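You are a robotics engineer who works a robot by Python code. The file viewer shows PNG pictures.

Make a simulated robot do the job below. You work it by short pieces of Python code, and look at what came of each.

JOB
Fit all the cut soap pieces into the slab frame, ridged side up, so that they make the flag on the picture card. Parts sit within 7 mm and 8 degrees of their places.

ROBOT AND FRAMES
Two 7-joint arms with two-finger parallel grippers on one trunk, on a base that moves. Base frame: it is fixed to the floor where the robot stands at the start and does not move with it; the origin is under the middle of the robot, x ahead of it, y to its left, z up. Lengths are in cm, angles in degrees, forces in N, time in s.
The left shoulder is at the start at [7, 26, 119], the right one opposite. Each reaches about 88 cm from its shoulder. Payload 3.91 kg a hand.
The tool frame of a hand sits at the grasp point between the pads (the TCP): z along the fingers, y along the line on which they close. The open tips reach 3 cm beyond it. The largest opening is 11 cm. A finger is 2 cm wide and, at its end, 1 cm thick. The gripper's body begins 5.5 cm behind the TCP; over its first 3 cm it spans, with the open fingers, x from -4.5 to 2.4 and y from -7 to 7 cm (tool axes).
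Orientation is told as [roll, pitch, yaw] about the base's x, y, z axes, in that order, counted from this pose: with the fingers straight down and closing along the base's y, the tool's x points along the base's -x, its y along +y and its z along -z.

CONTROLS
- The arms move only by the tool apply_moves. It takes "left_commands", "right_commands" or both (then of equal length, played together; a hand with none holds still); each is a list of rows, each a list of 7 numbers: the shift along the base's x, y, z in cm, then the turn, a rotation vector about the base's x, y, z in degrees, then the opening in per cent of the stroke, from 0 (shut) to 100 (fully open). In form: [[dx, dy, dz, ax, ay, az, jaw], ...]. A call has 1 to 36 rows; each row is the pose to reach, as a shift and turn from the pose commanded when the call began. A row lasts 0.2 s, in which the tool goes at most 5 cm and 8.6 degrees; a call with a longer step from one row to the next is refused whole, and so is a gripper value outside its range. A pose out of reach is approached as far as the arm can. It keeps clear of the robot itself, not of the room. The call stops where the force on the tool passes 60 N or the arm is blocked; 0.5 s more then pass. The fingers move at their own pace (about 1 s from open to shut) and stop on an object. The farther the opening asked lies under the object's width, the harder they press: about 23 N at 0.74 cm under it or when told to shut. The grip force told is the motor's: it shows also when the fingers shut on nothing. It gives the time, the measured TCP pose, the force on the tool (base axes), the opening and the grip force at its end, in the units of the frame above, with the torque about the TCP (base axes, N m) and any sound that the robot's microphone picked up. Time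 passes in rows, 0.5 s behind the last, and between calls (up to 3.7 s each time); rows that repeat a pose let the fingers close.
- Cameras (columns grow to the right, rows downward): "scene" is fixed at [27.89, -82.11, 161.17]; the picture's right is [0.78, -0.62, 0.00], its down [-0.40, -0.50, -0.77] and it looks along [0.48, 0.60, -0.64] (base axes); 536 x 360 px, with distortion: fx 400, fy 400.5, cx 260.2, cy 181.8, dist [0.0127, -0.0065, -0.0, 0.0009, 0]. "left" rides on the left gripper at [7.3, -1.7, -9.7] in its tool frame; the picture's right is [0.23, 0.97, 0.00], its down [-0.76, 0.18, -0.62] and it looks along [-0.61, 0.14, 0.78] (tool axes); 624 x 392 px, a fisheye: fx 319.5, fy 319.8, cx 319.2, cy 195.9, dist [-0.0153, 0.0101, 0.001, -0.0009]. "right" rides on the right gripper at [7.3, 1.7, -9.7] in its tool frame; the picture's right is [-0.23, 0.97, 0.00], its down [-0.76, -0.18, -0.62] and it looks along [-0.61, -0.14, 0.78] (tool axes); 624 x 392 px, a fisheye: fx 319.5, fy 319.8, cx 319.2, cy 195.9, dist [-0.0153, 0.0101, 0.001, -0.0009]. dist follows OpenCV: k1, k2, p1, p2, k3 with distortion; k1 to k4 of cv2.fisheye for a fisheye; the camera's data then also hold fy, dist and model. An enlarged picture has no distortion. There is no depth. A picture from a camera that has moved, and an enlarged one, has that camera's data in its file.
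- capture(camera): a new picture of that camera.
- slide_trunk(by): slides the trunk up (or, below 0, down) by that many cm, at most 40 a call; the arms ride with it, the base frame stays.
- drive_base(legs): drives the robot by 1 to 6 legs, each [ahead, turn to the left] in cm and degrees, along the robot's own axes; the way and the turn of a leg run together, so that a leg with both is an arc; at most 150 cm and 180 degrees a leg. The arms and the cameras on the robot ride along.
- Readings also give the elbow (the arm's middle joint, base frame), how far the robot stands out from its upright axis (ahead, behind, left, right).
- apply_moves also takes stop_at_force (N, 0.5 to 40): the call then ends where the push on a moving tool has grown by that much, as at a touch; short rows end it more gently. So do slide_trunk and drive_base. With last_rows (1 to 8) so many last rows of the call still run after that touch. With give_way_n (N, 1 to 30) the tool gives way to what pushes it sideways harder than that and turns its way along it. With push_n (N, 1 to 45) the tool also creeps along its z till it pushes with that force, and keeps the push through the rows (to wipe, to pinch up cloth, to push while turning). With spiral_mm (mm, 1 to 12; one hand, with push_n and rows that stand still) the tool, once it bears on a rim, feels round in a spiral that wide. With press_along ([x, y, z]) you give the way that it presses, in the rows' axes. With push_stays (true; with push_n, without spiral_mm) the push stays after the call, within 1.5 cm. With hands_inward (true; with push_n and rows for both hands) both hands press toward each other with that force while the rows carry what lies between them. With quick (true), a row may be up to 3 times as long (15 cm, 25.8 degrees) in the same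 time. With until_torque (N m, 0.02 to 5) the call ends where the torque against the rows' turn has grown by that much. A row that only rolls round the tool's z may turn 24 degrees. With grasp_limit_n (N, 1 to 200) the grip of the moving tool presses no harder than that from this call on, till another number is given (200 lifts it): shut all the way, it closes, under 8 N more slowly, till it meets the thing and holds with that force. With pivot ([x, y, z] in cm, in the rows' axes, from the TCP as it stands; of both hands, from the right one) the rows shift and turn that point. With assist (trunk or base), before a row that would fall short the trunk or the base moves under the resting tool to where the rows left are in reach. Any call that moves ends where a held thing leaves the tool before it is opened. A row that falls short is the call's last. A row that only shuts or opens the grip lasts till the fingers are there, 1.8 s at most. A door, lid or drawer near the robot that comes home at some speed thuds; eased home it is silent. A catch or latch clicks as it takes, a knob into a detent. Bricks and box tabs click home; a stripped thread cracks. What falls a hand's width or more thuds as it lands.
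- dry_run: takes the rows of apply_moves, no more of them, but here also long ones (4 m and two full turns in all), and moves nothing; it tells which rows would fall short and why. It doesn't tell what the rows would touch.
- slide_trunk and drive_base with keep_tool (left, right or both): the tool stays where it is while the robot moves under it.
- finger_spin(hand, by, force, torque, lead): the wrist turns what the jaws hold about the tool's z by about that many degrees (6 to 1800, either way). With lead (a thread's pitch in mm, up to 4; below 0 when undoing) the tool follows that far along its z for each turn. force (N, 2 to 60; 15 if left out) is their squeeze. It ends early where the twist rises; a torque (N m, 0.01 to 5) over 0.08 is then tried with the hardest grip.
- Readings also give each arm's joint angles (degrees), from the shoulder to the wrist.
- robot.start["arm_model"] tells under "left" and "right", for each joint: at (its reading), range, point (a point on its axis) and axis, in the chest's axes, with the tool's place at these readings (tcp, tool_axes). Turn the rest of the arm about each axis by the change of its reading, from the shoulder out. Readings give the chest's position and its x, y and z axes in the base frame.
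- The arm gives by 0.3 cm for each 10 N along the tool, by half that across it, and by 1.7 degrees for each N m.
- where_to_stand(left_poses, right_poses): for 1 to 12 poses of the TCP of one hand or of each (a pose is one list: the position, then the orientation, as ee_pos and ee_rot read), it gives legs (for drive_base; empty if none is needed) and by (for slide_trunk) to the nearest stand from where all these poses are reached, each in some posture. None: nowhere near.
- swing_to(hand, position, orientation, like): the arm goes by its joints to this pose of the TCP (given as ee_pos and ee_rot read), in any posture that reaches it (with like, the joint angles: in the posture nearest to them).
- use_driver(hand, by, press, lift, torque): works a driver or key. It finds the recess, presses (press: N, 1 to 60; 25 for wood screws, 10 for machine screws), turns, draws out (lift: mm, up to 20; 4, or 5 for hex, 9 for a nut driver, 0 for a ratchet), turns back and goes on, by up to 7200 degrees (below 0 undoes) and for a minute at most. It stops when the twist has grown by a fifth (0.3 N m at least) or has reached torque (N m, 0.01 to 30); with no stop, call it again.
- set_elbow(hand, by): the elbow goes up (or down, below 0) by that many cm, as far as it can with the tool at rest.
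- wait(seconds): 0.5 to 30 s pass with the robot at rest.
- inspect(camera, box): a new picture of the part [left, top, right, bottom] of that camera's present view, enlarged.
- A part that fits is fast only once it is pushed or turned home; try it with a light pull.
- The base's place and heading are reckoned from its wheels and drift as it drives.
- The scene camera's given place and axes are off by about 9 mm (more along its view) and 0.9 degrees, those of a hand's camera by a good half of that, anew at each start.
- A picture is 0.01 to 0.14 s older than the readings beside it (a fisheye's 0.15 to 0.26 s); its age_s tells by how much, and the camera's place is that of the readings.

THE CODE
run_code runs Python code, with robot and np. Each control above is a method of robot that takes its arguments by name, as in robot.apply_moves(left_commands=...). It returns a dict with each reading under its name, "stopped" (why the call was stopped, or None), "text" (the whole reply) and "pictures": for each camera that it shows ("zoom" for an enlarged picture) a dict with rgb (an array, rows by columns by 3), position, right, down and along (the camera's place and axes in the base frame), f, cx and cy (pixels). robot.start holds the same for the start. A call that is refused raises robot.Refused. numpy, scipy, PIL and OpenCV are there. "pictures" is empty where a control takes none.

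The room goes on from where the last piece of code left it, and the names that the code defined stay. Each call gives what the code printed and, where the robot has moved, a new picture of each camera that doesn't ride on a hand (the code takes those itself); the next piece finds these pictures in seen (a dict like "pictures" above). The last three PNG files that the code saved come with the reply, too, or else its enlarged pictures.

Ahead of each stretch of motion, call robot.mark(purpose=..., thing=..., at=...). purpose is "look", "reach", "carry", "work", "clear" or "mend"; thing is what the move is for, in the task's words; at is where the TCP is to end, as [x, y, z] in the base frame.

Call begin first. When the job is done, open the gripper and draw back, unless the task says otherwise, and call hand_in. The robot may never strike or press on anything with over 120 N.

Request:
begin()

```text
The code runs in /workdir/runs/start0.
time: 0.0
left_ee_pos: [57.25, 27.06, 110.53]
left_ee_rot: [-0.1, 0.1, 0.0]
left_ft_force: [0.3, -0.4, 0.3]
left_torque: [0.0, 0.02, -0.03]
left_opening: 10.98
left_finger_force: 0.0
left_joint angles: [123.0, 27.2, -115.6, 85.0, -83.6, 29.7, 142.9]
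left_elbow: [37.11, 40.9, 136.79]
right_ee_pos: [35.58, -15.02, 113.18]
right_ee_rot: [0.1, 0.0, -0.1]
right_ft_force: [-0.1, 0.0, 0.1]
right_torque: [0.0, 0.01, -0.03]
right_opening: 11.0
right_finger_force: 0.0
right_joint angles: [129.9, 26.1, -92.0, 134.1, -74.4, 36.2, -157.5]
right_elbow: [34.22, -39.5, 141.57]
trunk travel left (down, up): [-70.0, 24.0]
robot x, y, heading: [0.05, 0.2, 0.1]
stands out: [62.6, 28.4, 49.0, 46.3]
chest position: [-0.07, -0.06, 118.99]
chest axes: [[1.0, 0.0, -0.0002], [0.0, 1.0, 0.0], [0.0002, 0.0, 1.0]]
at 0 s; pictures: scene
```

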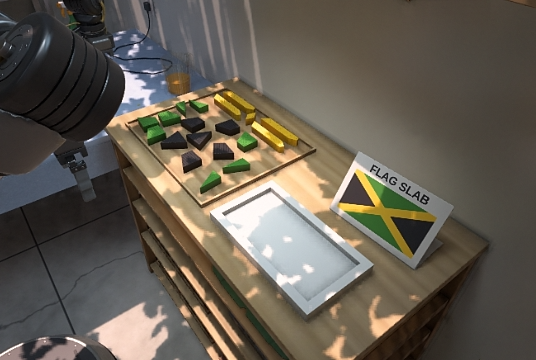

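```python
from PIL import Image
import json
print(robot.start.keys())
def save(p,name):
    Image.fromarray(np.asarray(p['rgb']).astype(np.uint8)).save(name)
r=robot.inspect(camera='scene',box=[120,70,330,215]); 
print(r['text'])
z1=r['pictures']['zoom']; save(z1,'z1.png'); print({k:v for k,v in z1.items() if k!='rgb'}, z1['rgb'].shape)
r=robot.inspect(camera='scene',box=[200,140,470,330]); z2=r['pictures']['zoom']; save(z2,'z2.png')
r=robot.capture(camera='left'); l0=r['pictures']['left']; save(l0,'l0.png'); print({k:v for k,v in l0.items() if k!='rgb'})
print(robot.start['arm_model'])
```

```text
dict_keys(['stopped', 'text', 'time', 'left_ee_pos', 'left_ee_rot', 'left_ft_force', 'left_torque', 'left_opening', 'left_finger_force', 'left_joint angles', 'left_elbow', 'right_ee_pos', 'right_ee_rot', 'right_ft_force', 'right_torque', 'right_opening', 'right_finger_force', 'right_joint angles', 'right_elbow', 'trunk travel left (down, up)', 'robot x, y, heading', 'stands out', 'chest position', 'chest axes', 'pictures', 'arm_model'])
2.47 times; it has an f, cx and cy of its own
{'position': array([ 27.89, -82.11, 161.17]), 'right': array([ 0.7806, -0.625 ,  0.    ]), 'down': array([-0.4023, -0.5024, -0.7653]), 'along': array([ 0.4784,  0.5974, -0.6437]), 'f': 987.8, 'cx': 354.8, 'cy': 275.3, 'age_s': 0.049} (357, 536, 3)
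{'position': array([ 49.95,  25.46, 120.25]), 'right': array([-2.274e-01,  9.738e-01,  3.000e-04]), 'down': array([0.7611, 0.1775, 0.6239]), 'along': array([ 0.6075,  0.1421, -0.7816]), 'f': 319.5, 'cx': 319.2, 'cy': 195.9, 'fy': 319.8, 'dist': array([-0.0153,  0.0101,  0.001 , -0.0009]), 'model': 'fisheye', 'age_s': 0.243}
{'left': {'at': [123.01, 27.2, -115.65, 85.04, -83.65, 29.65, 142.86], 'range': [[-66.0, 170.0], [-23.0, 147.0], [-147.0, 147.0], [2.0, 144.0], [-84.0, 84.0], [-115.0, 115.0], [-172.0, 172.0]], 'point': [[6.98, 18.78, 0.01], [6.98, 26.01, 0.01], [15.44, 31.2, 5.51], [37.0, 40.82, 17.92], [54.09, 24.83, 17.23], [57.15, 27.15, 10.49], [57.15, 27.15, 4.99]], 'axis': [[0.0, -1.0, 0.0], [-0.545, 0.0, 0.8384], [-0.7457, -0.4571, -0.4847], [0.3254, 0.385, -0.8637], [-0.6926, -0.5248, -0.4949], [-0.6038, 0.7971, -0.0002], [-0.0002, 0.0001, 1.0]], 'slides': [False, False, False, False, False, False, False], 'tcp': [57.15, 27.15, -8.51], 'tool_axes': [[-1.0, 0.0, -0.0002], [0.0, 1.0, -0.0001], [0.0002, -0.0001, -1.0]]}, 'right': {'at': [129.85, 26.13, -91.97, 134.06, -74.39, 36.16, -157.48], 'range': [[-66.0, 170.0], [-23.0, 147.0], [-147.0, 147.0], [2.0, 144.0], [-84.0, 84.0], [-115.0, 115.0], [-172.0, 172.0]], 'point': [[6.98, -18.78, 0.01], [6.98, -26.02, 0.01], [14.8, -31.02, 6.54], [34.17, -39.9, 22.58], [31.36, -16.87, 19.39], [35.6, -15.12, 13.14], [35.61, -15.11, 7.64]], 'axis': [[0.0, -1.0, 0.0], [0.6409, 0.0, -0.7676], [0.6892, -0.4404, 0.5754], [-0.6289, 0.0308, 0.7768], [0.7455, 0.3075, 0.5914], [-0.3818, 0.9243, 0.0007], [0.0012, 0.0012, -1.0]], 'slides': [False, False, False, False, False, False, False], 'tcp': [35.62, -15.1, -5.86], 'tool_axes': [[-1.0, 0.0014, -0.0012], [0.0014, 1.0, 0.0012], [0.0012, 0.0012, -1.0]]}}
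at 0 s; pictures: z1.png, z2.png, l0.png
```

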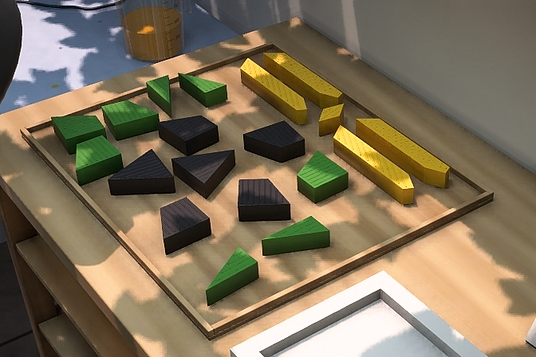

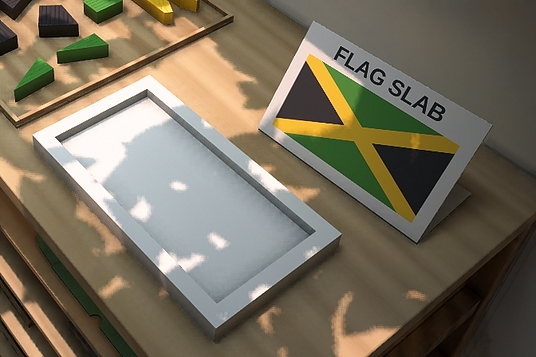

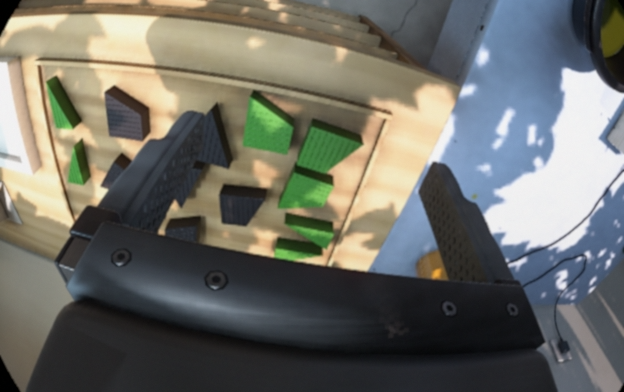

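```python
r=robot.capture(camera='right'); r0=r['pictures']['right']; save(r0,'r0.png'); print({k:v for k,v in r0.items() if k!='rgb'})
r=robot.inspect(camera='scene',box=[130,90,230,160]); z3=r['pictures']['zoom']; 
Image.fromarray(z3['rgb']).resize((1072,int(z3['rgb'].shape[0]*2)),Image.LANCZOS).save('z3.png')
r=robot.inspect(camera='scene',box=[205,85,305,155]); z4=r['pictures']['zoom']; 
Image.fromarray(z4['rgb']).resize((1072,int(z4['rgb'].shape[0]*2)),Image.LANCZOS).save('z4.png')
```

```text
{'position': array([ 28.41, -13.39, 122.9 ]), 'right': array([0.2289, 0.9734, 0.    ]), 'down': array([ 0.7611, -0.1791,  0.6234]), 'along': array([ 0.6069, -0.1426, -0.7819]), 'f': 319.5, 'cx': 319.2, 'cy': 195.9, 'fy': 319.8, 'dist': array([-0.0153,  0.0101,  0.001 , -0.0009]), 'model': 'fisheye', 'age_s': 0.185}
at 0 s; pictures: r0.png, z3.png, z4.png
```

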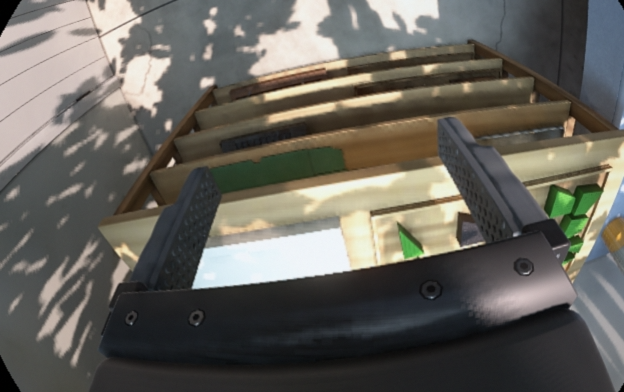

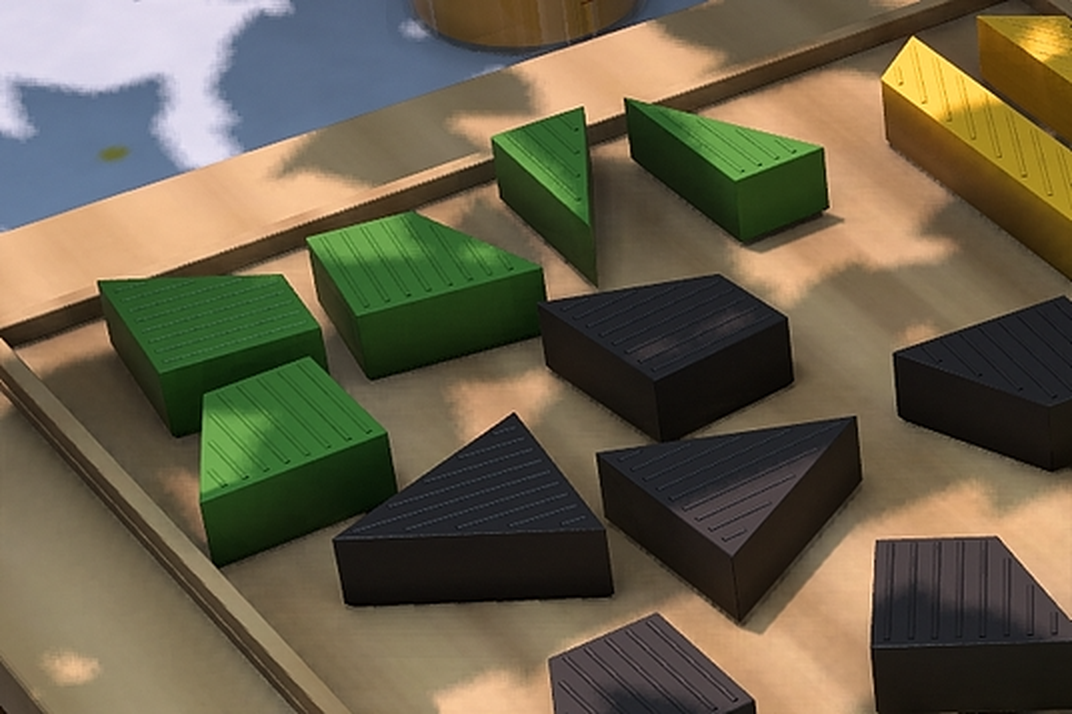

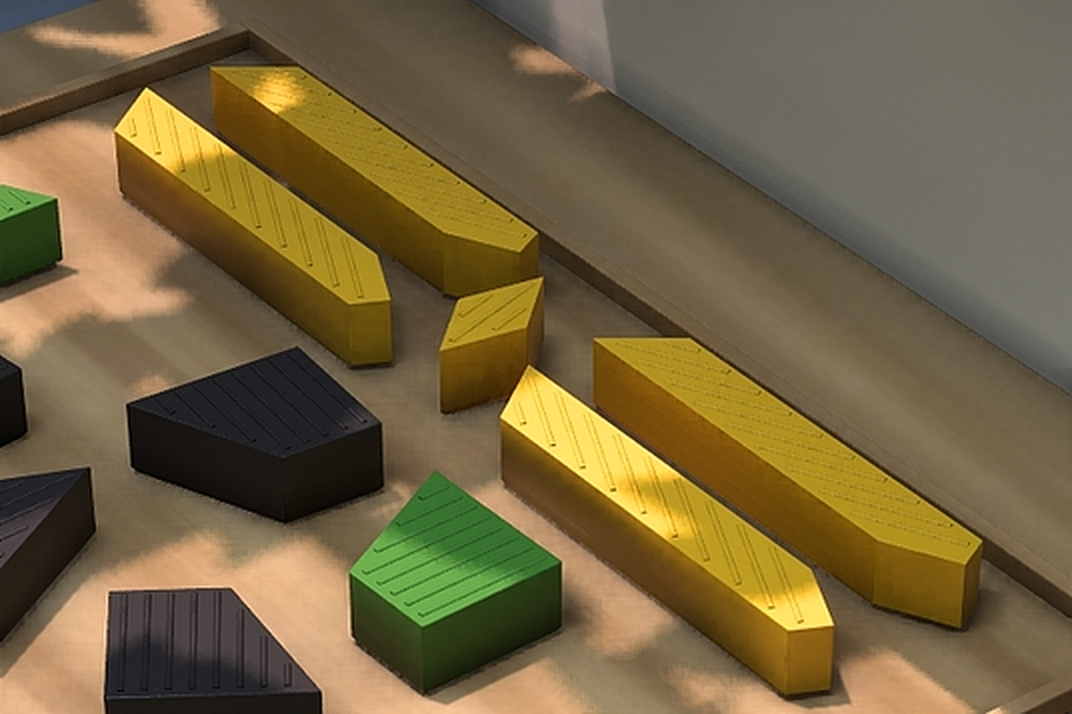

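```python
import cv2, pickle, os
def ray(p,u,v):
    u=np.asarray(u,float); v=np.asarray(v,float)
    fy=p.get('fy',p['f'])
    x=(u-p['cx'])/p['f']; y=(v-p['cy'])/fy
    if p.get('dist') is not None:
        pts=np.stack([x.ravel(),y.ravel()],-1).reshape(-1,1,2)
        if p.get('model')=='fisheye':
            q=cv2.fisheye.undistortPoints(pts,np.eye(3),np.asarray(p['dist'],float))
        else:
            q=cv2.undistortPoints(pts,np.eye(3),np.asarray(p['dist'],float))
        x=q[:,0,0].reshape(x.shape); y=q[:,0,1].reshape(y.shape)
    d=x[...,None]*p['right']+y[...,None]*p['down']+p['along']
    return d/np.linalg.norm(d,axis=-1,keepdims=True)
def back(p,u,v,z):
    d=ray(p,u,v); t=(z-p['position'][2])/d[...,2]
    return p['position']+d*t[...,None]
def proj(p,P):
    P=np.asarray(P,float); q=P-p['position']
    X=q@p['right'];Y=q@p['down'];Z=q@p['along']
    fy=p.get('fy',p['f'])
    if p.get('dist') is not None and p.get('model')=='fisheye':
        r=np.hypot(X,Y); th=np.arctan2(r,Z); k=p['dist']
        td=th*(1+k[0]*th**2+k[1]*th**4+k[2]*th**6+k[3]*th**8)
        x=X/np.maximum(r,1e-9)*td; y=Y/np.maximum(r,1e-9)*td
    else:
        x=X/Z;y=Y/Z
        if p.get('dist') is not None:
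            k=p['dist']; r2=x*x+y*y; s=1+k[0]*r2+k[1]*r2**2+k[4]*r2**3
            x,y=x*s+2*k[2]*x*y+k[3]*(r2+2*x*x), y*s+k[2]*(r2+2*y*y)+2*k[3]*x*y
    return np.stack([x*p['f']+p['cx'],y*fy+p['cy']],-1)
def tri(obs):
    A=np.zeros((3,3));b=np.zeros(3)
    for p,u,v in obs:
        d=ray(p,u,v); M=np.eye(3)-np.outer(d,d); A+=M; b+=M@p['position']
    X=np.linalg.solve(A,b)
    return X,[np.linalg.norm(np.cross(ray(p,u,v),X-p['position'])) for p,u,v in obs]
S0=robot.start['pictures']['scene']
print({k:v for k,v in S0.items() if k!='rgb'})
def zoomset(cam,x0,y0,x1,y1,w,h,ov=0.25):
    out=[]
    nx=max(1,int(np.ceil((x1-x0-w)/(w*(1-ov))))+1); ny=max(1,int(np.ceil((y1-y0-h)/(h*(1-ov))))+1)
    for a in np.linspace(x0,x1-w,nx):
        for b in np.linspace(y0,y1-h,ny):
            out.append(robot.inspect(camera=cam,box=[int(a),int(b),int(a)+w,int(b)+h])['pictures']['zoom'])
    return out
ZT=zoomset('scene',120,75,325,215,89,60)
ZF=zoomset('scene',205,175,380,325,89,60)
print(len(ZT),len(ZF),ZT[0]['f'],ZT[0]['rgb'].shape)
r=robot.inspect(camera='left',box=[20,40,220,220]); lz1=r['pictures']['zoom']; save(lz1,'lz1.png'); print({k:v for k,v in lz1.items() if k!='rgb'})
r=robot.inspect(camera='left',box=[200,70,420,280]); lz2=r['pictures']['zoom']; save(lz2,'lz2.png'); print({k:v for k,v in lz2.items() if k!='rgb'})
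r=robot.inspect(camera='right',box=[180,160,440,300]); rz1=r['pictures']['zoom']; save(rz1,'rz1.png'); print({k:v for k,v in rz1.items() if k!='rgb'})
```

```text
{'position': array([ 27.89, -82.11, 161.17]), 'right': array([ 0.7806, -0.625 ,  0.    ]), 'down': array([-0.4023, -0.5024, -0.7653]), 'along': array([ 0.4784,  0.5974, -0.6437]), 'f': 400.0, 'cx': 260.2, 'cy': 181.8, 'fy': 400.5, 'dist': array([ 0.0127, -0.0065, -0.    ,  0.0009,  0.    ]), 'model': 'radial', 'age_s': 0.049}
9 9 2385.4 (357, 536, 3)
{'position': array([ 49.95,  25.46, 120.25]), 'right': array([-2.274e-01,  9.738e-01,  3.000e-04]), 'down': array([0.7611, 0.1775, 0.6239]), 'along': array([ 0.6075,  0.1421, -0.7816]), 'f': 494.4, 'cx': 783.1, 'cy': 488.3, 'age_s': 0.243}
{'position': array([ 49.95,  25.46, 120.25]), 'right': array([-2.274e-01,  9.738e-01,  3.000e-04]), 'down': array([0.7611, 0.1775, 0.6239]), 'along': array([ 0.6075,  0.1421, -0.7816]), 'f': 817.7, 'cx': 340.3, 'cy': 375.4, 'age_s': 0.243}
{'position': array([ 28.41, -13.39, 122.9 ]), 'right': array([0.2289, 0.9734, 0.    ]), 'down': array([ 0.7611, -0.1791,  0.6234]), 'along': array([ 0.6069, -0.1426, -0.7819]), 'f': 692.4, 'cx': 336.7, 'cy': 227.8, 'age_s': 0.185}
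at 0 s; pictures: lz1.png, lz2.png, rz1.png
```

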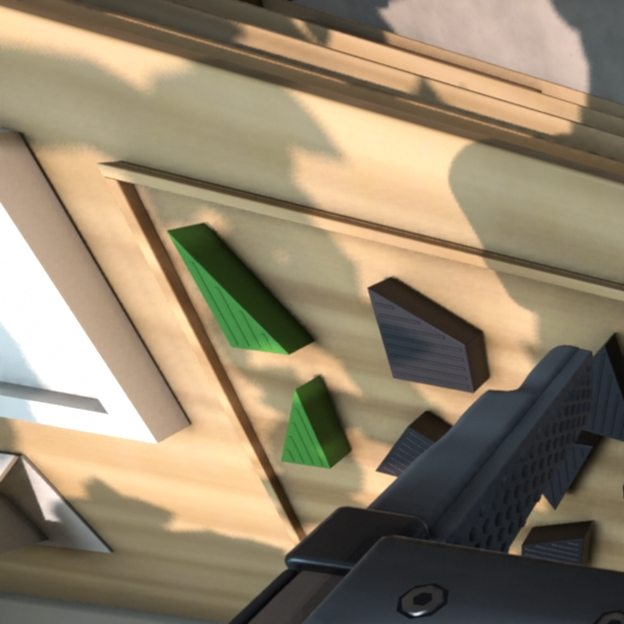

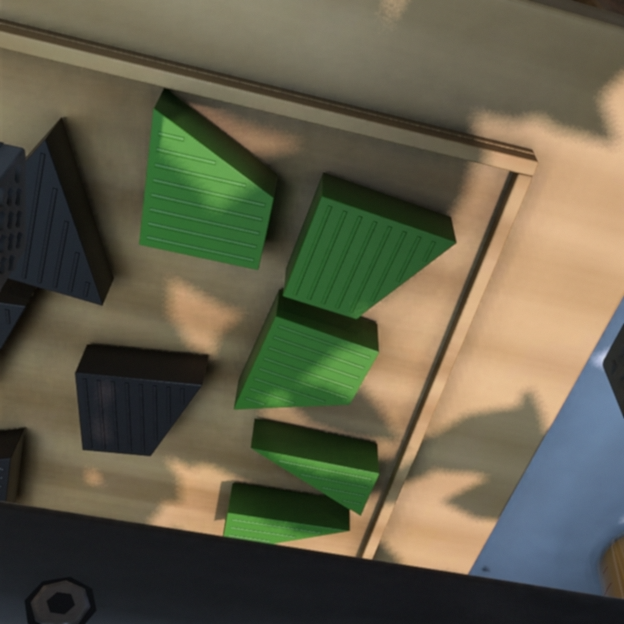

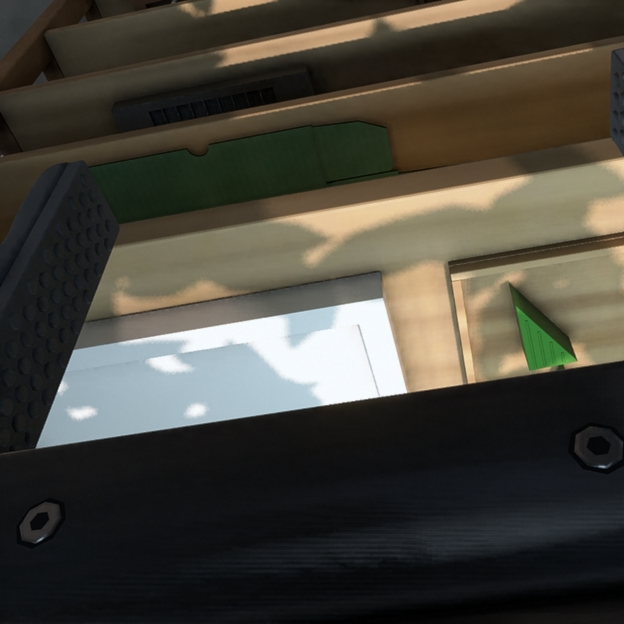

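```python
pairs=[((160,103),(200,502)),((275,195),(203,393)),((258,268),(310,357)),((140,244),(388,432)),
((324,197),(160,374)),((455,241),(98,281)),((357,318),(281,275)),((284,295),(321,326))]
for a,b in pairs:
    print(tri([(lz2,*a),(z3,b[0]/2-.25,b[1]/2-.25)]))
pairs=[((168,232),(207,290)),((232,347),(258,262)),((289,354),(238,248))]
for a,b in pairs:
    print(tri([(lz1,*a),(z1,*b)]))
print(tri([(lz1,168,232),(rz1,510,287)]),tri([(lz1,232,347),(rz1,530,370)]),tri([(lz1,289,354),(rz1,576,361)]))
```

```text
(array([63.90380658, 21.28043214, 90.36771959]), [np.float64(1.6248227924926073), np.float64(1.6248227924925875)])
(array([66.56239501, 26.21553453, 90.62861123]), [np.float64(1.668979707979592), np.float64(1.668979707979589)])
(array([70.32687891, 26.18862952, 90.33017063]), [np.float64(1.703962877769698), np.float64(1.7039628777697038)])
(array([70.35193504, 21.0605211 , 90.13425897]), [np.float64(1.6466267257590126), np.float64(1.6466267257589857)])
(array([66.09742457, 28.15336365, 90.6421752 ]), [np.float64(1.5840815049494685), np.float64(1.5840815049494503)])
(array([66.70366308, 33.82911745, 91.06555271]), [np.float64(1.6791175305509307), np.float64(1.6791175305509318)])
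(array([71.87721486, 31.05188382, 90.42211138]), [np.float64(1.7248591064920102), np.float64(1.7248591064919745)])
(array([71.4713428 , 27.57532672, 90.32195092]), [np.float64(1.7218921427458596), np.float64(1.7218921427458749)])
(array([65.32956711, -7.73393417, 89.32153066]), [np.float64(1.3760928699913277), np.float64(1.3760928699913433)])
(array([72.43085447, -7.4117928 , 89.26707707]), [np.float64(1.4284604079622032), np.float64(1.4284604079621788)])
(array([72.07986985, -3.85535463, 89.28799384]), [np.float64(1.411764820242287), np.float64(1.4117648202422928)])
(array([64.63221701, -9.22563398, 87.01786966]), [np.float64(0.2297586459301737), np.float64(0.229758645930159)]) (array([72.00943418, -8.37542144, 87.96421857]), [np.float64(0.3864813782719599), np.float64(0.3864813782719505)]) (array([71.79966706, -4.89185199, 87.87038919]), [np.float64(0.43417564657463714), np.float64(0.43417564657464286)])
at 0 s; pictures: none, as the robot has not moved
```

```python
def mosaic(pics,z,x0,x1,y0,y1,s):
    # picture: up = +x, right = -y
    H=int((x1-x0)*s);W=int((y1-y0)*s)
    X=x1-(np.arange(H)+.5)/s; Y=y1-(np.arange(W)+.5)/s
    P=np.stack(np.broadcast_arrays(X[:,None],Y[None,:],z),-1)
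    acc=np.zeros((H,W,3));ws=np.zeros((H,W))
    for p in pics:
        uv=proj(p,P).astype(np.float32); h,w=p['rgb'].shape[:2]
        wt=np.clip(np.minimum(np.minimum(uv[...,0],w-1-uv[...,0]),np.minimum(uv[...,1],h-1-uv[...,1])),0,None)**2
        wt=wt*(((P-p['position'])@p['along'])>0)
        im=cv2.remap(p['rgb'],uv[...,0],uv[...,1],cv2.INTER_CUBIC)
        acc+=im*wt[...,None];ws+=wt
    return (acc/np.maximum(ws,1e-6)[...,None]).clip(0,255).astype(np.uint8)
def gam(im,g=0.6): return (255*(im/255.)**g).astype(np.uint8)
m=mosaic(ZT,90.3,58,108,-16,42,22); Image.fromarray(gam(m)).save('m1.png')
m=mosaic(ZF,90.3,56,92,-58,-8,22); Image.fromarray(m).save('m2.png')
```

```text
at 0 s; pictures: m1.png, m2.png
```

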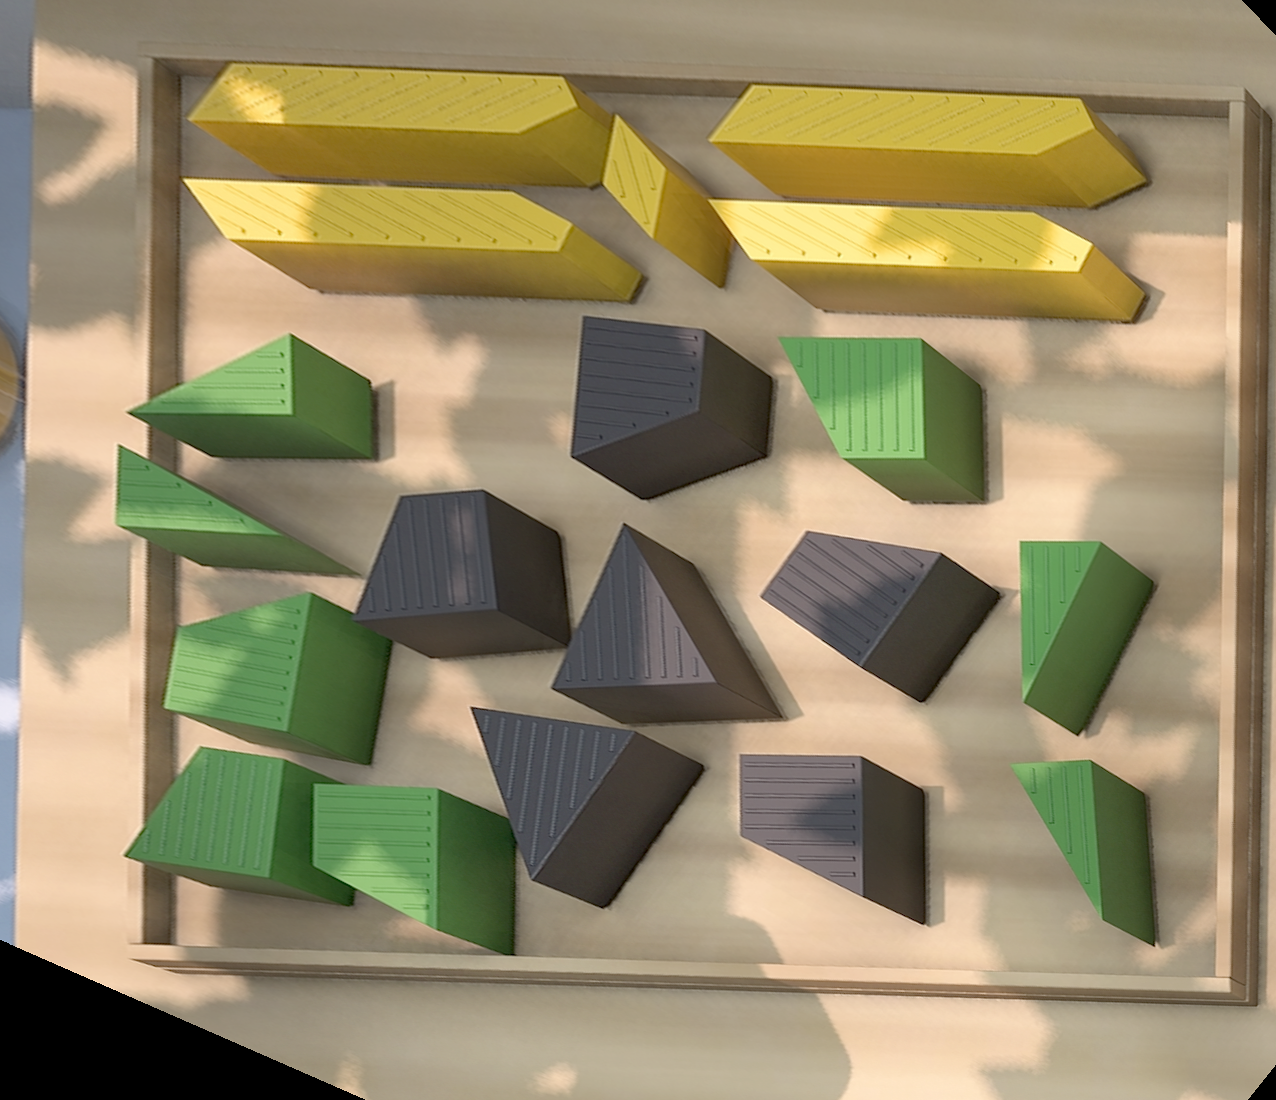

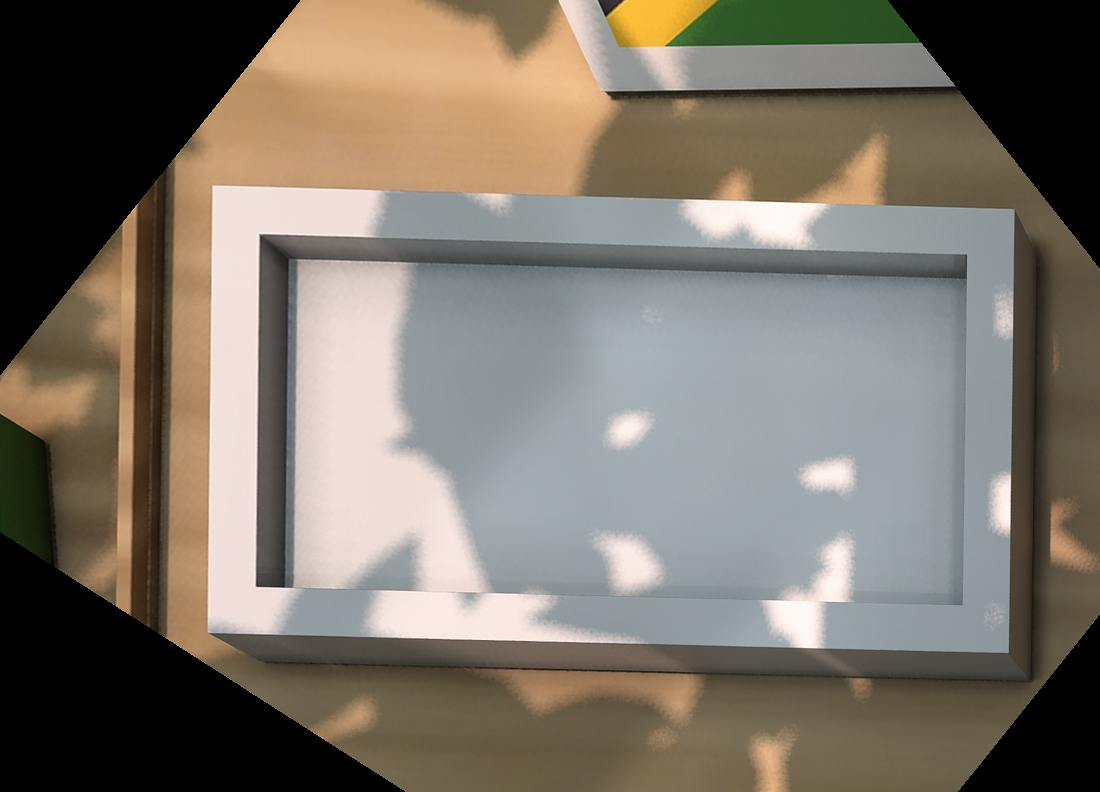

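```python
from scipy.optimize import least_squares
from scipy.spatial.transform import Rotation as Rot
raw={
'Y1':[(190,118),(232,63),(563,76),(577,107),(520,133)],
'Y2':[(184,179),(514,192),(573,224),(560,251),(230,238)],
'YD':[(615,115),(667,167),(653,237),(602,183)],
'Y3':[(710,140),(750,85),(1081,98),(1094,129),(1036,154)],
'Y4':[(709,200),(1036,213),(1093,243),(1079,271),(751,259)],
'GT1':[(128,412),(290,334),(292,414)],
'GT2':[(119,446),(279,533),(118,524)],
'GT3':[(1020,542),(1100,542),(1024,703)],
'GT4':[(1011,765),(1090,760),(1102,918)],
'GQ1':[(178,627),(309,592),(289,731),(165,706)],
'GQ2':[(201,747),(283,758),(268,870),(125,855)],
'GQ3':[(314,784),(437,788),(436,929),(314,865)],
'GQ4':[(779,337),(921,339),(924,458),(843,457)],
'KQ1':[(583,317),(704,329),(699,411),(572,456)],
'KQ2':[(401,496),(483,490),(497,610),(354,619)],
'KQ3':[(807,531),(941,553),(860,665),(762,597)],
'KQ4':[(740,755),(861,757),(862,895),(741,835)],
'KT1':[(624,524),(714,682),(553,687)],
'KT2':[(472,708),(635,732),(532,878)]}
def m1w(p): p=np.array(p,float); return np.stack([108-(p[...,1]+.5)/22,42-(p[...,0]+.5)/22,90.3+0*p[...,0]],-1)
def m2w(p): p=np.array(p,float); return np.stack([92-(p[...,1]+.5)/22,-8-(p[...,0]+.5)/22,90.3+0*p[...,0]],-1)
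# flag coordinates (u,v); shapes for the (+,+) quadrant; Hh,Wh half size, d band, a cut, m margin
def ideal(Wh,Hh,d,ag,ak):
    s=Hh/Wh
    return {'Y':[(Wh,Hh),(Wh-d/s,Hh),(0,d),(d/s,0),(Wh,Hh-d)],
      'YD':[(d/s,0),(0,d),(-d/s,0),(0,-d)],
      'GT':[(ag,Hh),(ag,d+ag*s),(Wh-d/s,Hh)],
      'GQ':[(0,Hh),(0,d),(ag,d+ag*s),(ag,Hh)],
      'KQ':[(Wh,0),(Wh,Hh-d),(ak,ak*s-d),(ak,0)],
      'KT':[(d/s,0),(ak,-(ak*s-d)),(ak,ak*s-d)]}
def area(P): P=np.asarray(P); return .5*np.sum(P[:,0]*np.roll(P[:,1],-1)-P[:,1]*np.roll(P[:,0],-1))
def centroid(P):
    P=np.asarray(P); Q=np.roll(P,-1,0); c=P[:,0]*Q[:,1]-P[:,1]*Q[:,0]
    return ((P+Q)*c[:,None]).sum(0)/(3*c.sum())
def inset(P,m):
    P=np.asarray(P,float); sg=np.sign(area(P)); E=np.roll(P,-1,0)-P; E/=np.linalg.norm(E,axis=1)[:,None]
    N=np.stack([-E[:,1],E[:,0]],1)*sg; c=(N*P).sum(1)+m
    return np.array([np.linalg.solve(np.array([N[i-1],N[i]]),[c[i-1],c[i]]) for i in range(len(P))])
def R2(a): a=np.radians(a); return np.array([[np.cos(a),-np.sin(a)],[np.sin(a),np.cos(a)]])
def typ(n): return 'YD' if n=='YD' else n.rstrip('0123456789')
def rigid(A,B):
    a=A-A.mean(0);b=B-B.mean(0); t=np.degrees(np.arctan2((a[:,0]*b[:,1]-a[:,1]*b[:,0]).sum(),(a*b).sum()))
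    return t,B.mean(0)-R2(t)@A.mean(0),np.sqrt(((a@R2(t).T-b)**2).sum(1).mean())
sh0=ideal(16.2,8.1,1.55,5.6,10.6)
info={}
for n,v in raw.items():
    B=m1w(v)[:,:2]; best=None
    for mir in (1,-1):
        A=inset(np.array(sh0[typ(n)])*[1,mir],0.05); A=A-centroid(A)
        for rev in (1,-1):
            for k in range(len(B)):
                idx=np.roll(np.arange(len(B))[::rev],k)
                t,c,e=rigid(A,B[idx])
                if best is None or e<best[0]-1e-6: best=(e,mir,idx,t,c)
    info[n]=best; print(n,round(best[0],3),best[1],round(best[3],1),best[4].round(2))
def adj(p,dx):
    q=dict(p); Rm=Rot.from_rotvec(np.radians(dx[:3])).as_matrix()
    for k in('right','down','along'): q[k]=Rm@p[k]
    q['position']=p['position']+dx[3:6]; return q
Sp={k:S0[k] for k in('position','right','down','along')}; Sp.update(f=2385.,cx=0,cy=0)
names=list(raw)
fin=m2w([(260,235),(967,255),(963,605),(256,586)]); fout=m2w([(213,185),(1014,209),(1009,652),(208,632)])
def res(x):
    cam=adj(Sp,np.r_[x[:2],0,0,0,0]); Hh,d,ag,ak,m=x[2:7]; sh=ideal(2*Hh,Hh,d,ag,ak); out=[]
    for i,n in enumerate(names):
        e,mir,idx,_,_=info[n]; A=inset(np.array(sh[typ(n)])*[1,mir],m); A=A-centroid(A)
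        q=x[14+3*i:17+3*i]; P=np.c_[A@R2(q[2]).T+q[:2],np.full(len(A),90.3)]
        out.append((proj(cam,P)-proj(Sp,m1w(raw[n])[idx])).ravel())
    fx,fy,fa,fw,fh,ft=x[7:13]
    for B,t in((fin,0),(fout,ft)):
        A=np.array([(fh+t,fw+t),(fh+t,-fw-t),(-fh-t,-fw-t),(-fh-t,fw+t)])
        out.append((proj(cam,np.c_[A@R2(fa).T+[fx,fy],np.full(4,90.3)])-proj(Sp,B)).ravel())
    return np.concatenate(out)
x0=np.r_[0,0,8.1,1.55,5.6,10.6,.05,73,-36,0,16,8,2.1,0,np.concatenate([np.r_[info[n][4],info[n][3]] for n in names])]
s=least_squares(res,x0); print(s.x[:14].round(3),np.sqrt(np.mean(s.fun**2))); x_first=s.x
```

```text
Y1 0.245 -1 -65.9 [103.51  24.42]
Y2 0.228 1 -118.7 [98.18 24.61]
YD 0.089 1 16.6 [100.    13.15]
Y3 0.21 -1 -65.8 [102.52   0.88]
Y4 0.16 1 -118.7 [97.25  0.91]
GT1 0.089 1 89.4 [90.4  31.22]
GT2 0.09 -1 -92.3 [85.2  34.16]
GT3 0.039 -1 -178.8 [80.9  -5.66]
GT4 0.019 1 -175.8 [70.96 -6.55]
GQ1 0.132 1 79.7 [77.81 31.03]
GQ2 0.159 -1 -7.5 [71.03 32.11]
GQ3 0.068 -1 89.1 [69.66 24.67]
GQ4 0.083 1 -179.5 [90.15  2.64]
KQ1 0.085 1 84.5 [90.75 13.16]
KQ2 0.107 -1 -174.9 [82.55 22.3 ]
KQ3 0.06 1 -125.3 [81.22  3.44]
KQ4 0.06 -1 -90.0 [71.07  5.32]
KT1 0.065 1 -177.3 [79.3  13.33]
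KT2 0.079 1 -8.0 [72.86 17.14]
[-1.078000e+00  5.900000e-01  7.820000e+00  1.468000e+00  5.311000e+00
  1.025100e+01  8.600000e-02  7.133600e+01 -3.804700e+01 -9.290000e-01
  1.558600e+01  7.786000e+00  2.079000e+00 -5.765916e+03] 0.5251912556262252
at 0 s; pictures: none, as the robot has not moved
```

```python
r=robot.inspect(camera='scene',box=[0,260,200,360]); save(r['pictures']['zoom'],'a.png'); zb=r['pictures']['zoom']
r=robot.inspect(camera='scene',box=[30,130,140,220]); save(r['pictures']['zoom'],'b.png'); zg=r['pictures']['zoom']
camA=adj(Sp,np.r_[x_first[:2],0,0,0,0]); 
Sa=adj(S0,np.r_[x_first[:2],0,0,0,0])
m=mosaic([Sa],87.3,40,125,-80,60,8); Image.fromarray(gam(m)).save('c.png')
print(proj(zg,np.array([[57.25,27.06-5.5,107.53],[57.25,27.06+5.5,107.53]])))
```

```text
[[ 361.04037046 -123.44733397]
 [ 301.42755496 -180.1111256 ]]
at 0 s; pictures: a.png, b.png, c.png
```

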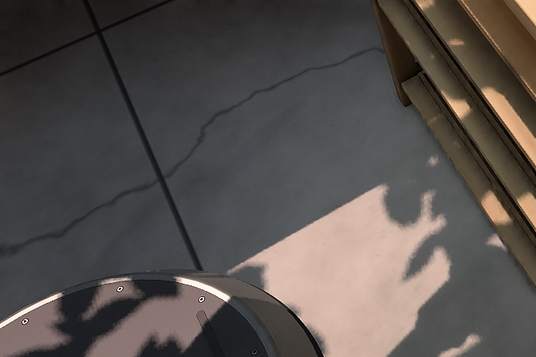

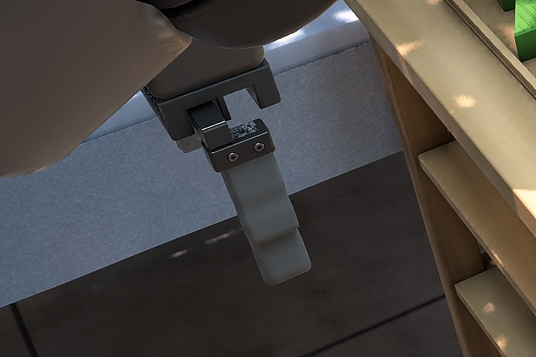

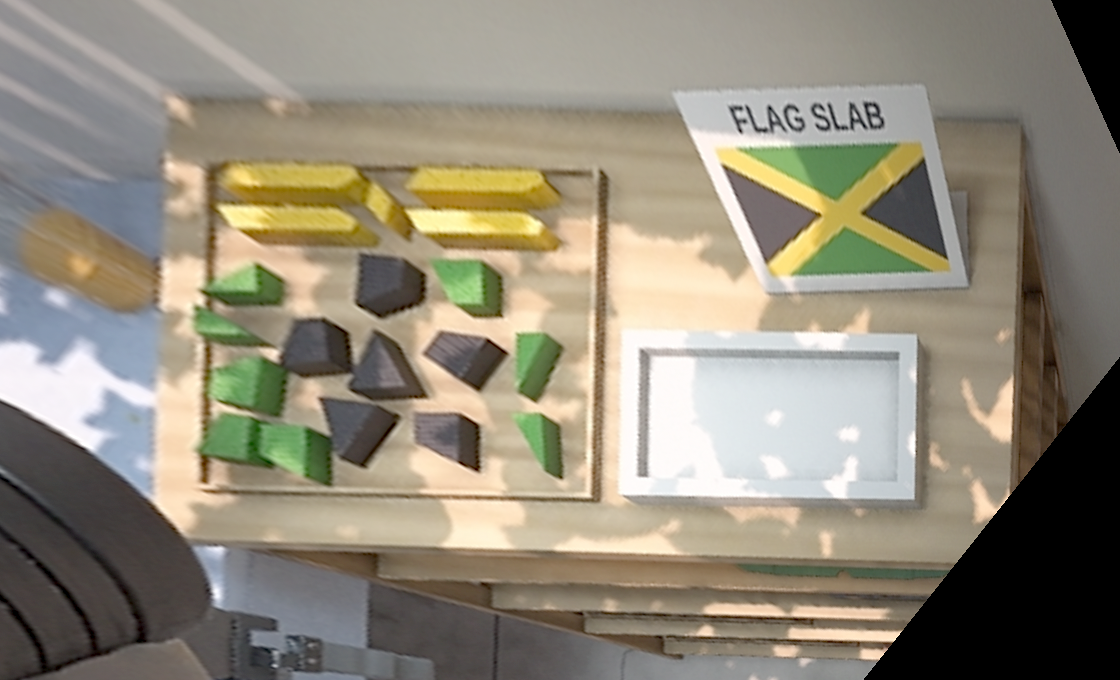

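```python
AM=robot.start['arm_model']
def rotm(ax,a):
    K=np.array([[0,-ax[2],ax[1]],[ax[2],0,-ax[0]],[-ax[1],ax[0],0]]); return np.eye(3)+np.sin(a)*K+(1-np.cos(a))*K@K
ARM={h:dict(at=np.array(m['at']),rg=np.array(m['range']),pt=np.array(m['point']),ax=np.array(m['axis'])/np.linalg.norm(m['axis'],axis=1)[:,None],tcp=np.array(m['tcp']),R=np.array(m['tool_axes']).T) for h,m in AM.items()}
def fk(h,q,full=False):
    m=ARM[h]; R=np.eye(3); t=np.zeros(3); pts=[];axs=[]
    for i in range(7):
        pts.append(R@m['pt'][i]+t); axs.append(R@m['ax'][i])
        Ri=rotm(m['ax'][i],np.radians(q[i]-m['at'][i])); t=t+R@(m['pt'][i]-Ri@m['pt'][i]); R=R@Ri
    if full: return R@m['tcp']+t,R@m['R'],np.array(pts),np.array(axs)
    return R@m['tcp']+t,R@m['R']
for h in('left','right'):
    for q in([0,0,0,0,0,0,0],[0,0,0,90,0,0,0]):
        p,R,pts,axs=fk(h,q,True); print(h,q,p.round(1),R.round(2).tolist()); print(pts.round(1).tolist()); print(axs.round(2).tolist())
for e in(2,10,20,30,45,60,90):
    p,R,pts,axs=fk('left',[0,0,0,e,0,0,0],True); print(e,np.linalg.norm(pts[5]-pts[1]))
for z in(15,25,35): print(z,back(zb,np.array([0,100,170,230,280,322]),np.array([322,278,270,275,300,356]),z).round(1)[:,:2].tolist())
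def pose(x,y,z,yaw): return [x,y,z,0,0,yaw]
print(robot.where_to_stand(left_poses=[pose(101,24,92,90),pose(101,0,92,90),pose(71,-25,92,0),pose(71,-50,92,0)]))
print(robot.where_to_stand(right_poses=[pose(101,24,92,90),pose(101,0,92,90),pose(71,-25,92,0),pose(71,-50,92,0)]))
```

```text
left [0, 0, 0, 0, 0, 0, 0] [  7.   26.  -87.8] [[-1.0, 0.0, 0.0], [0.0, 1.0, -0.0], [-0.0, -0.0, -1.0]]
[[7.0, 18.8, 0.0], [7.0, 26.0, 0.0], [7.0, 26.0, -11.3], [10.1, 26.0, -37.8], [7.0, 26.0, -61.0], [7.0, 26.0, -68.8], [7.0, 26.0, -74.3]]
[[0.0, -1.0, 0.0], [1.0, 0.0, 0.0], [-0.0, -0.0, 1.0], [0.0, -1.0, -0.0], [1.0, -0.0, 0.0], [-0.0, -1.0, 0.0], [-0.0, 0.0, 1.0]]
left [0, 0, 0, 90, 0, 0, 0] [ 60.1  26.  -40.9] [[0.0, 0.0, 1.0], [0.0, 1.0, -0.0], [-1.0, 0.0, 0.0]]
[[7.0, 18.8, 0.0], [7.0, 26.0, 0.0], [7.0, 26.0, -11.3], [10.1, 26.0, -37.8], [33.3, 26.0, -40.9], [41.1, 26.0, -40.9], [46.6, 26.0, -40.9]]
[[0.0, -1.0, 0.0], [1.0, 0.0, 0.0], [-0.0, -0.0, 1.0], [0.0, -1.0, -0.0], [-0.0, -0.0, 1.0], [-0.0, -1.0, -0.0], [-1.0, 0.0, -0.0]]
right [0, 0, 0, 0, 0, 0, 0] [  7.  -26.  -87.8] [[-1.0, 0.0, 0.0], [0.0, 1.0, -0.0], [-0.0, -0.0, -1.0]]
[[7.0, -18.8, 0.0], [7.0, -26.0, 0.0], [7.0, -26.0, -11.3], [10.1, -26.0, -37.8], [7.0, -26.0, -61.0], [7.0, -26.0, -68.8], [7.0, -26.0, -74.3]]
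[[0.0, -1.0, 0.0], [-1.0, 0.0, -0.0], [0.0, 0.0, -1.0], [-0.0, -1.0, 0.0], [-1.0, 0.0, -0.0], [-0.0, -1.0, 0.0], [0.0, -0.0, -1.0]]
right [0, 0, 0, 90, 0, 0, 0] [ 60.1 -26.  -40.9] [[0.0, 0.0, 1.0], [0.0, 1.0, -0.0], [-1.0, 0.0, 0.0]]
[[7.0, -18.8, 0.0], [7.0, -26.0, 0.0], [7.0, -26.0, -11.3], [10.1, -26.0, -37.8], [33.3, -26.0, -40.9], [41.1, -26.0, -40.9], [46.6, -26.0, -40.9]]
[[0.0, -1.0, 0.0], [-1.0, 0.0, -0.0], [0.0, 0.0, -1.0], [-0.0, -1.0, 0.0], [0.0, -0.0, -1.0], [-0.0, -1.0, 0.0], [1.0, -0.0, 0.0]]
2 68.90014611404531
10 69.0844353979641
20 68.84619487913601
30 68.08921861062524
45 65.99522064434194
60 62.785415985669395
90 53.266480812121806
15 [[-2.2, 36.4], [10.6, 34.5], [18.9, 29.5], [25.4, 23.2], [29.6, 15.1], [30.9, 3.7]]
25 [[-0.2, 28.3], [11.8, 26.6], [19.5, 21.8], [25.6, 16.0], [29.5, 8.4], [30.7, -2.1]]
35 [[1.9, 20.2], [13.0, 18.6], [20.1, 14.2], [25.8, 8.8], [29.4, 1.8], [30.5, -8.0]]
{'stopped': None, 'text': 'legs: [[0.0, -18.4], [23.72, 0.0], [0.0, -41.6]]\nby: 0.0', 'legs': [[0.0, -18.4], [23.72, 0.0], [0.0, -41.6]], 'by': 0.0, 'pictures': {}}
{'stopped': None, 'text': 'legs: [[0.0, 18.4], [23.72, 0.0], [0.0, 41.6]]\nby: 0.0', 'legs': [[0.0, 18.4], [23.72, 0.0], [0.0, 41.6]], 'by': 0.0, 'pictures': {}}
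at 0 s; pictures: scene
```

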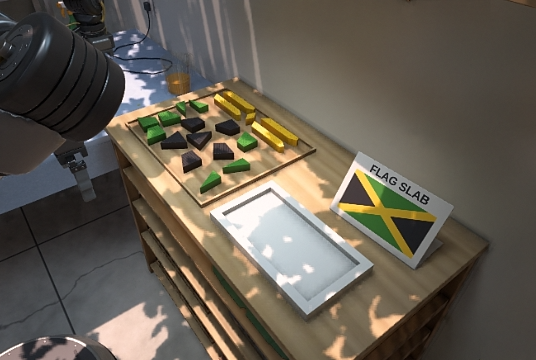

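```python
import time
from scipy.ndimage import map_coordinates, gaussian_filter
def halfspaces(poly,z0,z1):
    P=np.asarray(poly); sg=np.sign(area(P)); E=np.roll(P,-1,0)-P; E=E/np.linalg.norm(E,axis=1)[:,None]
    N=np.stack([E[:,1],-E[:,0],0*E[:,0]],1)*sg; c=(N[:,:2]*P).sum(1)
    return np.vstack([N,[0,0,1],[0,0,-1]]),np.r_[c,z1,-z0]
def hs_tf(hs,R,t):
    N=hs[0]@R.T; return N,hs[1]+N@t
def box_hs(lo,hi): return np.vstack([np.eye(3),-np.eye(3)]),np.r_[hi,-np.asarray(lo)]
def blocked(P,C,hs,eps=0.01):
    N,c=hs; a=P@N.T-(c-eps); b=(C-P)@N.T   # a+t b<=0
    with np.errstate(divide='ignore',invalid='ignore'): t=-a/b
    lo=np.where(b<0,t,-np.inf).max(1); hi=np.where(b>0,t,np.inf).min(1)
    par=((b==0)&(a>0)).any(1)
    return (np.maximum(lo,0)<np.minimum(hi,1))&~par
def feat(p):
    if 'feat' not in p:
        im=np.sqrt(p['rgb'].astype(np.float32)+4)
        p['feat']=cv2.GaussianBlur(im,(0,0),0.8)
    return p['feat']
def measure(p,cam,A,B,occ,rng,step=7,endpx=5,ming=0.06):
    """edge A-B in 3D; returns measured pixel points on the best line near it"""
    h,w=p['rgb'].shape[:2]
    if min((A-cam['position'])@cam['along'],(B-cam['position'])@cam['along'])<1: return None
    a,b=proj(cam,A),proj(cam,B); L=np.linalg.norm(b-a)
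    if L<2*endpx+8: return None
    n=int(min(400,max(3,(L-2*endpx)/step))); s=np.linspace(endpx/L,1-endpx/L,n)
    za=(A-cam['position'])@cam['along']; zb=(B-cam['position'])@cam['along']
    tt=s*za/(s*za+(1-s)*zb); P=A+tt[:,None]*(B-A); uv=a+s[:,None]*(b-a)
    mg=rng+4; ok=(uv[:,0]>mg)&(uv[:,0]<w-1-mg)&(uv[:,1]>mg)&(uv[:,1]<h-1-mg)
    if ok.sum()<3: return None
    for hs in occ:
        ok[ok]&=~blocked(P[ok],cam['position'],hs)
        if ok.sum()<3: return None
    uv=uv[ok]; s=s[ok]; t=(b-a)/L; nr=np.array([-t[1],t[0]])
    ds=0.5; o=np.arange(-rng-1.5,rng+1.51,ds); F=feat(p); prof=0
    for k in(-2,0,2):
        Q=(uv[:,None,:]+o[None,:,None]*nr+k*t).astype(np.float32)
        prof=prof+cv2.remap(F,Q[...,0],Q[...,1],cv2.INTER_CUBIC)/3
    G=np.linalg.norm(prof[:,6:]-prof[:,:-6],axis=2)/3; G1=np.linalg.norm(prof[:,4:-2]-prof[:,2:-4],axis=2); oo=o[3:-3]
    Gn=G/(G.max(1,keepdims=True)+0.15)
    x=(s-s.mean())/max(1e-6,(s.max()-s.min())/2); best=(-1,0,0)
    span=(s.max()-s.min())*L
    sl=np.arange(-min(rng,0.035*span+.5),min(rng,0.035*span+.5)+.01,0.5); idx=np.arange(len(s))
    for q in sl:
        J=np.round((oo[:,None]+q*x[None,:]-oo[0])/ds).astype(int); val=(J>=0)&(J<len(oo))
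        sc=(Gn[idx[None,:],J.clip(0,len(oo)-1)]*val).mean(1)*(1-0.3*(oo/rng)**2); j=sc.argmax()
        if sc[j]>best[0]: best=(sc[j],oo[j],q)
    c=best[1]+best[2]*x; out=[]
    for i in idx:
        j0=int(round((c[i]-oo[0])/ds)); lo=max(0,j0-3); hi=min(len(oo),j0+4)
        if hi-lo<3: continue
        j=lo+G1[i,lo:hi].argmax()
        if j<=lo or j>=hi-1 or G1[i,j]<ming: continue
        y0,y1,y2=G1[i,j-1:j+2]; out.append(uv[i]+(oo[j]+ds*0.5*(y0-y2)/(y0-2*y1+y2-1e-9))*nr)
    if len(out)<max(3,0.4*len(s)): return None
    return np.array(out)
def linres(cam,A,B,pts):
    a,b=proj(cam,A),proj(cam,B); t=(b-a)/np.linalg.norm(b-a)
    return (pts-a)@np.array([-t[1],t[0]])
def prism_edges(n):
    return [(i,(i+1)%n) for i in range(n)]+[(n+i,n+(i+1)%n) for i in range(n)]+[(i,n+i) for i in range(n)]
def draw(p,cam,objs,occ,meas=None,scale=1.5,g=0.7):
    im=cv2.resize(gam(p['rgb'],g),None,fx=scale,fy=scale,interpolation=cv2.INTER_CUBIC); h,w=im.shape[:2]
    for V,E in objs:
        for i,j in E:
            P=V[i]+np.linspace(0,1,max(6,int(np.linalg.norm(V[j]-V[i])*6)))[:,None]*(V[j]-V[i]); ok=((P-cam['position'])@cam['along'])>1
            for hs in occ:
                if ok.any(): ok[ok]&=~blocked(P[ok],cam['position'],hs)
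            for u,v in (proj(cam,P[ok])+.5)*scale-.5:
                if 0<=u<w and 0<=v<h: cv2.circle(im,(int(u*16),int(v*16)),12,(255,0,0),-1,cv2.LINE_AA,4)
    if meas is not None:
        for pts in meas:
            for u,v in (pts+.5)*scale-.5: cv2.circle(im,(int(u*16),int(v*16)),10,(0,255,255),-1,cv2.LINE_AA,4)
    return im
print(zg['rgb'].shape, lz1['rgb'].shape, rz1['rgb'].shape)
LZ=[robot.inspect(camera='left',box=b)['pictures']['zoom'] for b in([30,55,130,155],[40,110,140,210],[100,60,200,160],[190,80,300,190],[280,90,400,210],[210,160,340,270],[0,40,70,190])]
RZ=[robot.inspect(camera='right',box=b)['pictures']['zoom'] for b in([185,200,290,305],[280,190,385,295],[360,185,480,285],[520,150,620,270])]
LF=[robot.inspect(camera='left',box=b)['pictures']['zoom'] for b in([140,95,220,175],[405,150,485,230])]
RF=[robot.inspect(camera='right',box=b)['pictures']['zoom'] for b in([160,155,240,235],[425,105,505,185])]
Image.fromarray(gam(np.hstack([p['rgb'] for p in LF]),.6)).save('a.png'); Image.fromarray(gam(np.hstack([p['rgb'] for p in RF]),.6)).save('b.png')
print([ (p['f'],p['cx'],p['cy']) for p in LF+RF])
```

```text
(357, 536, 3) (624, 624, 3) (624, 624, 3)
[(1857.3, 1221.2, 718.4), (2063.0, -568.9, 354.7), (2106.6, 1157.5, 318.4), (1842.6, -634.9, 652.2)]
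at 0 s; pictures: a.png, b.png
```

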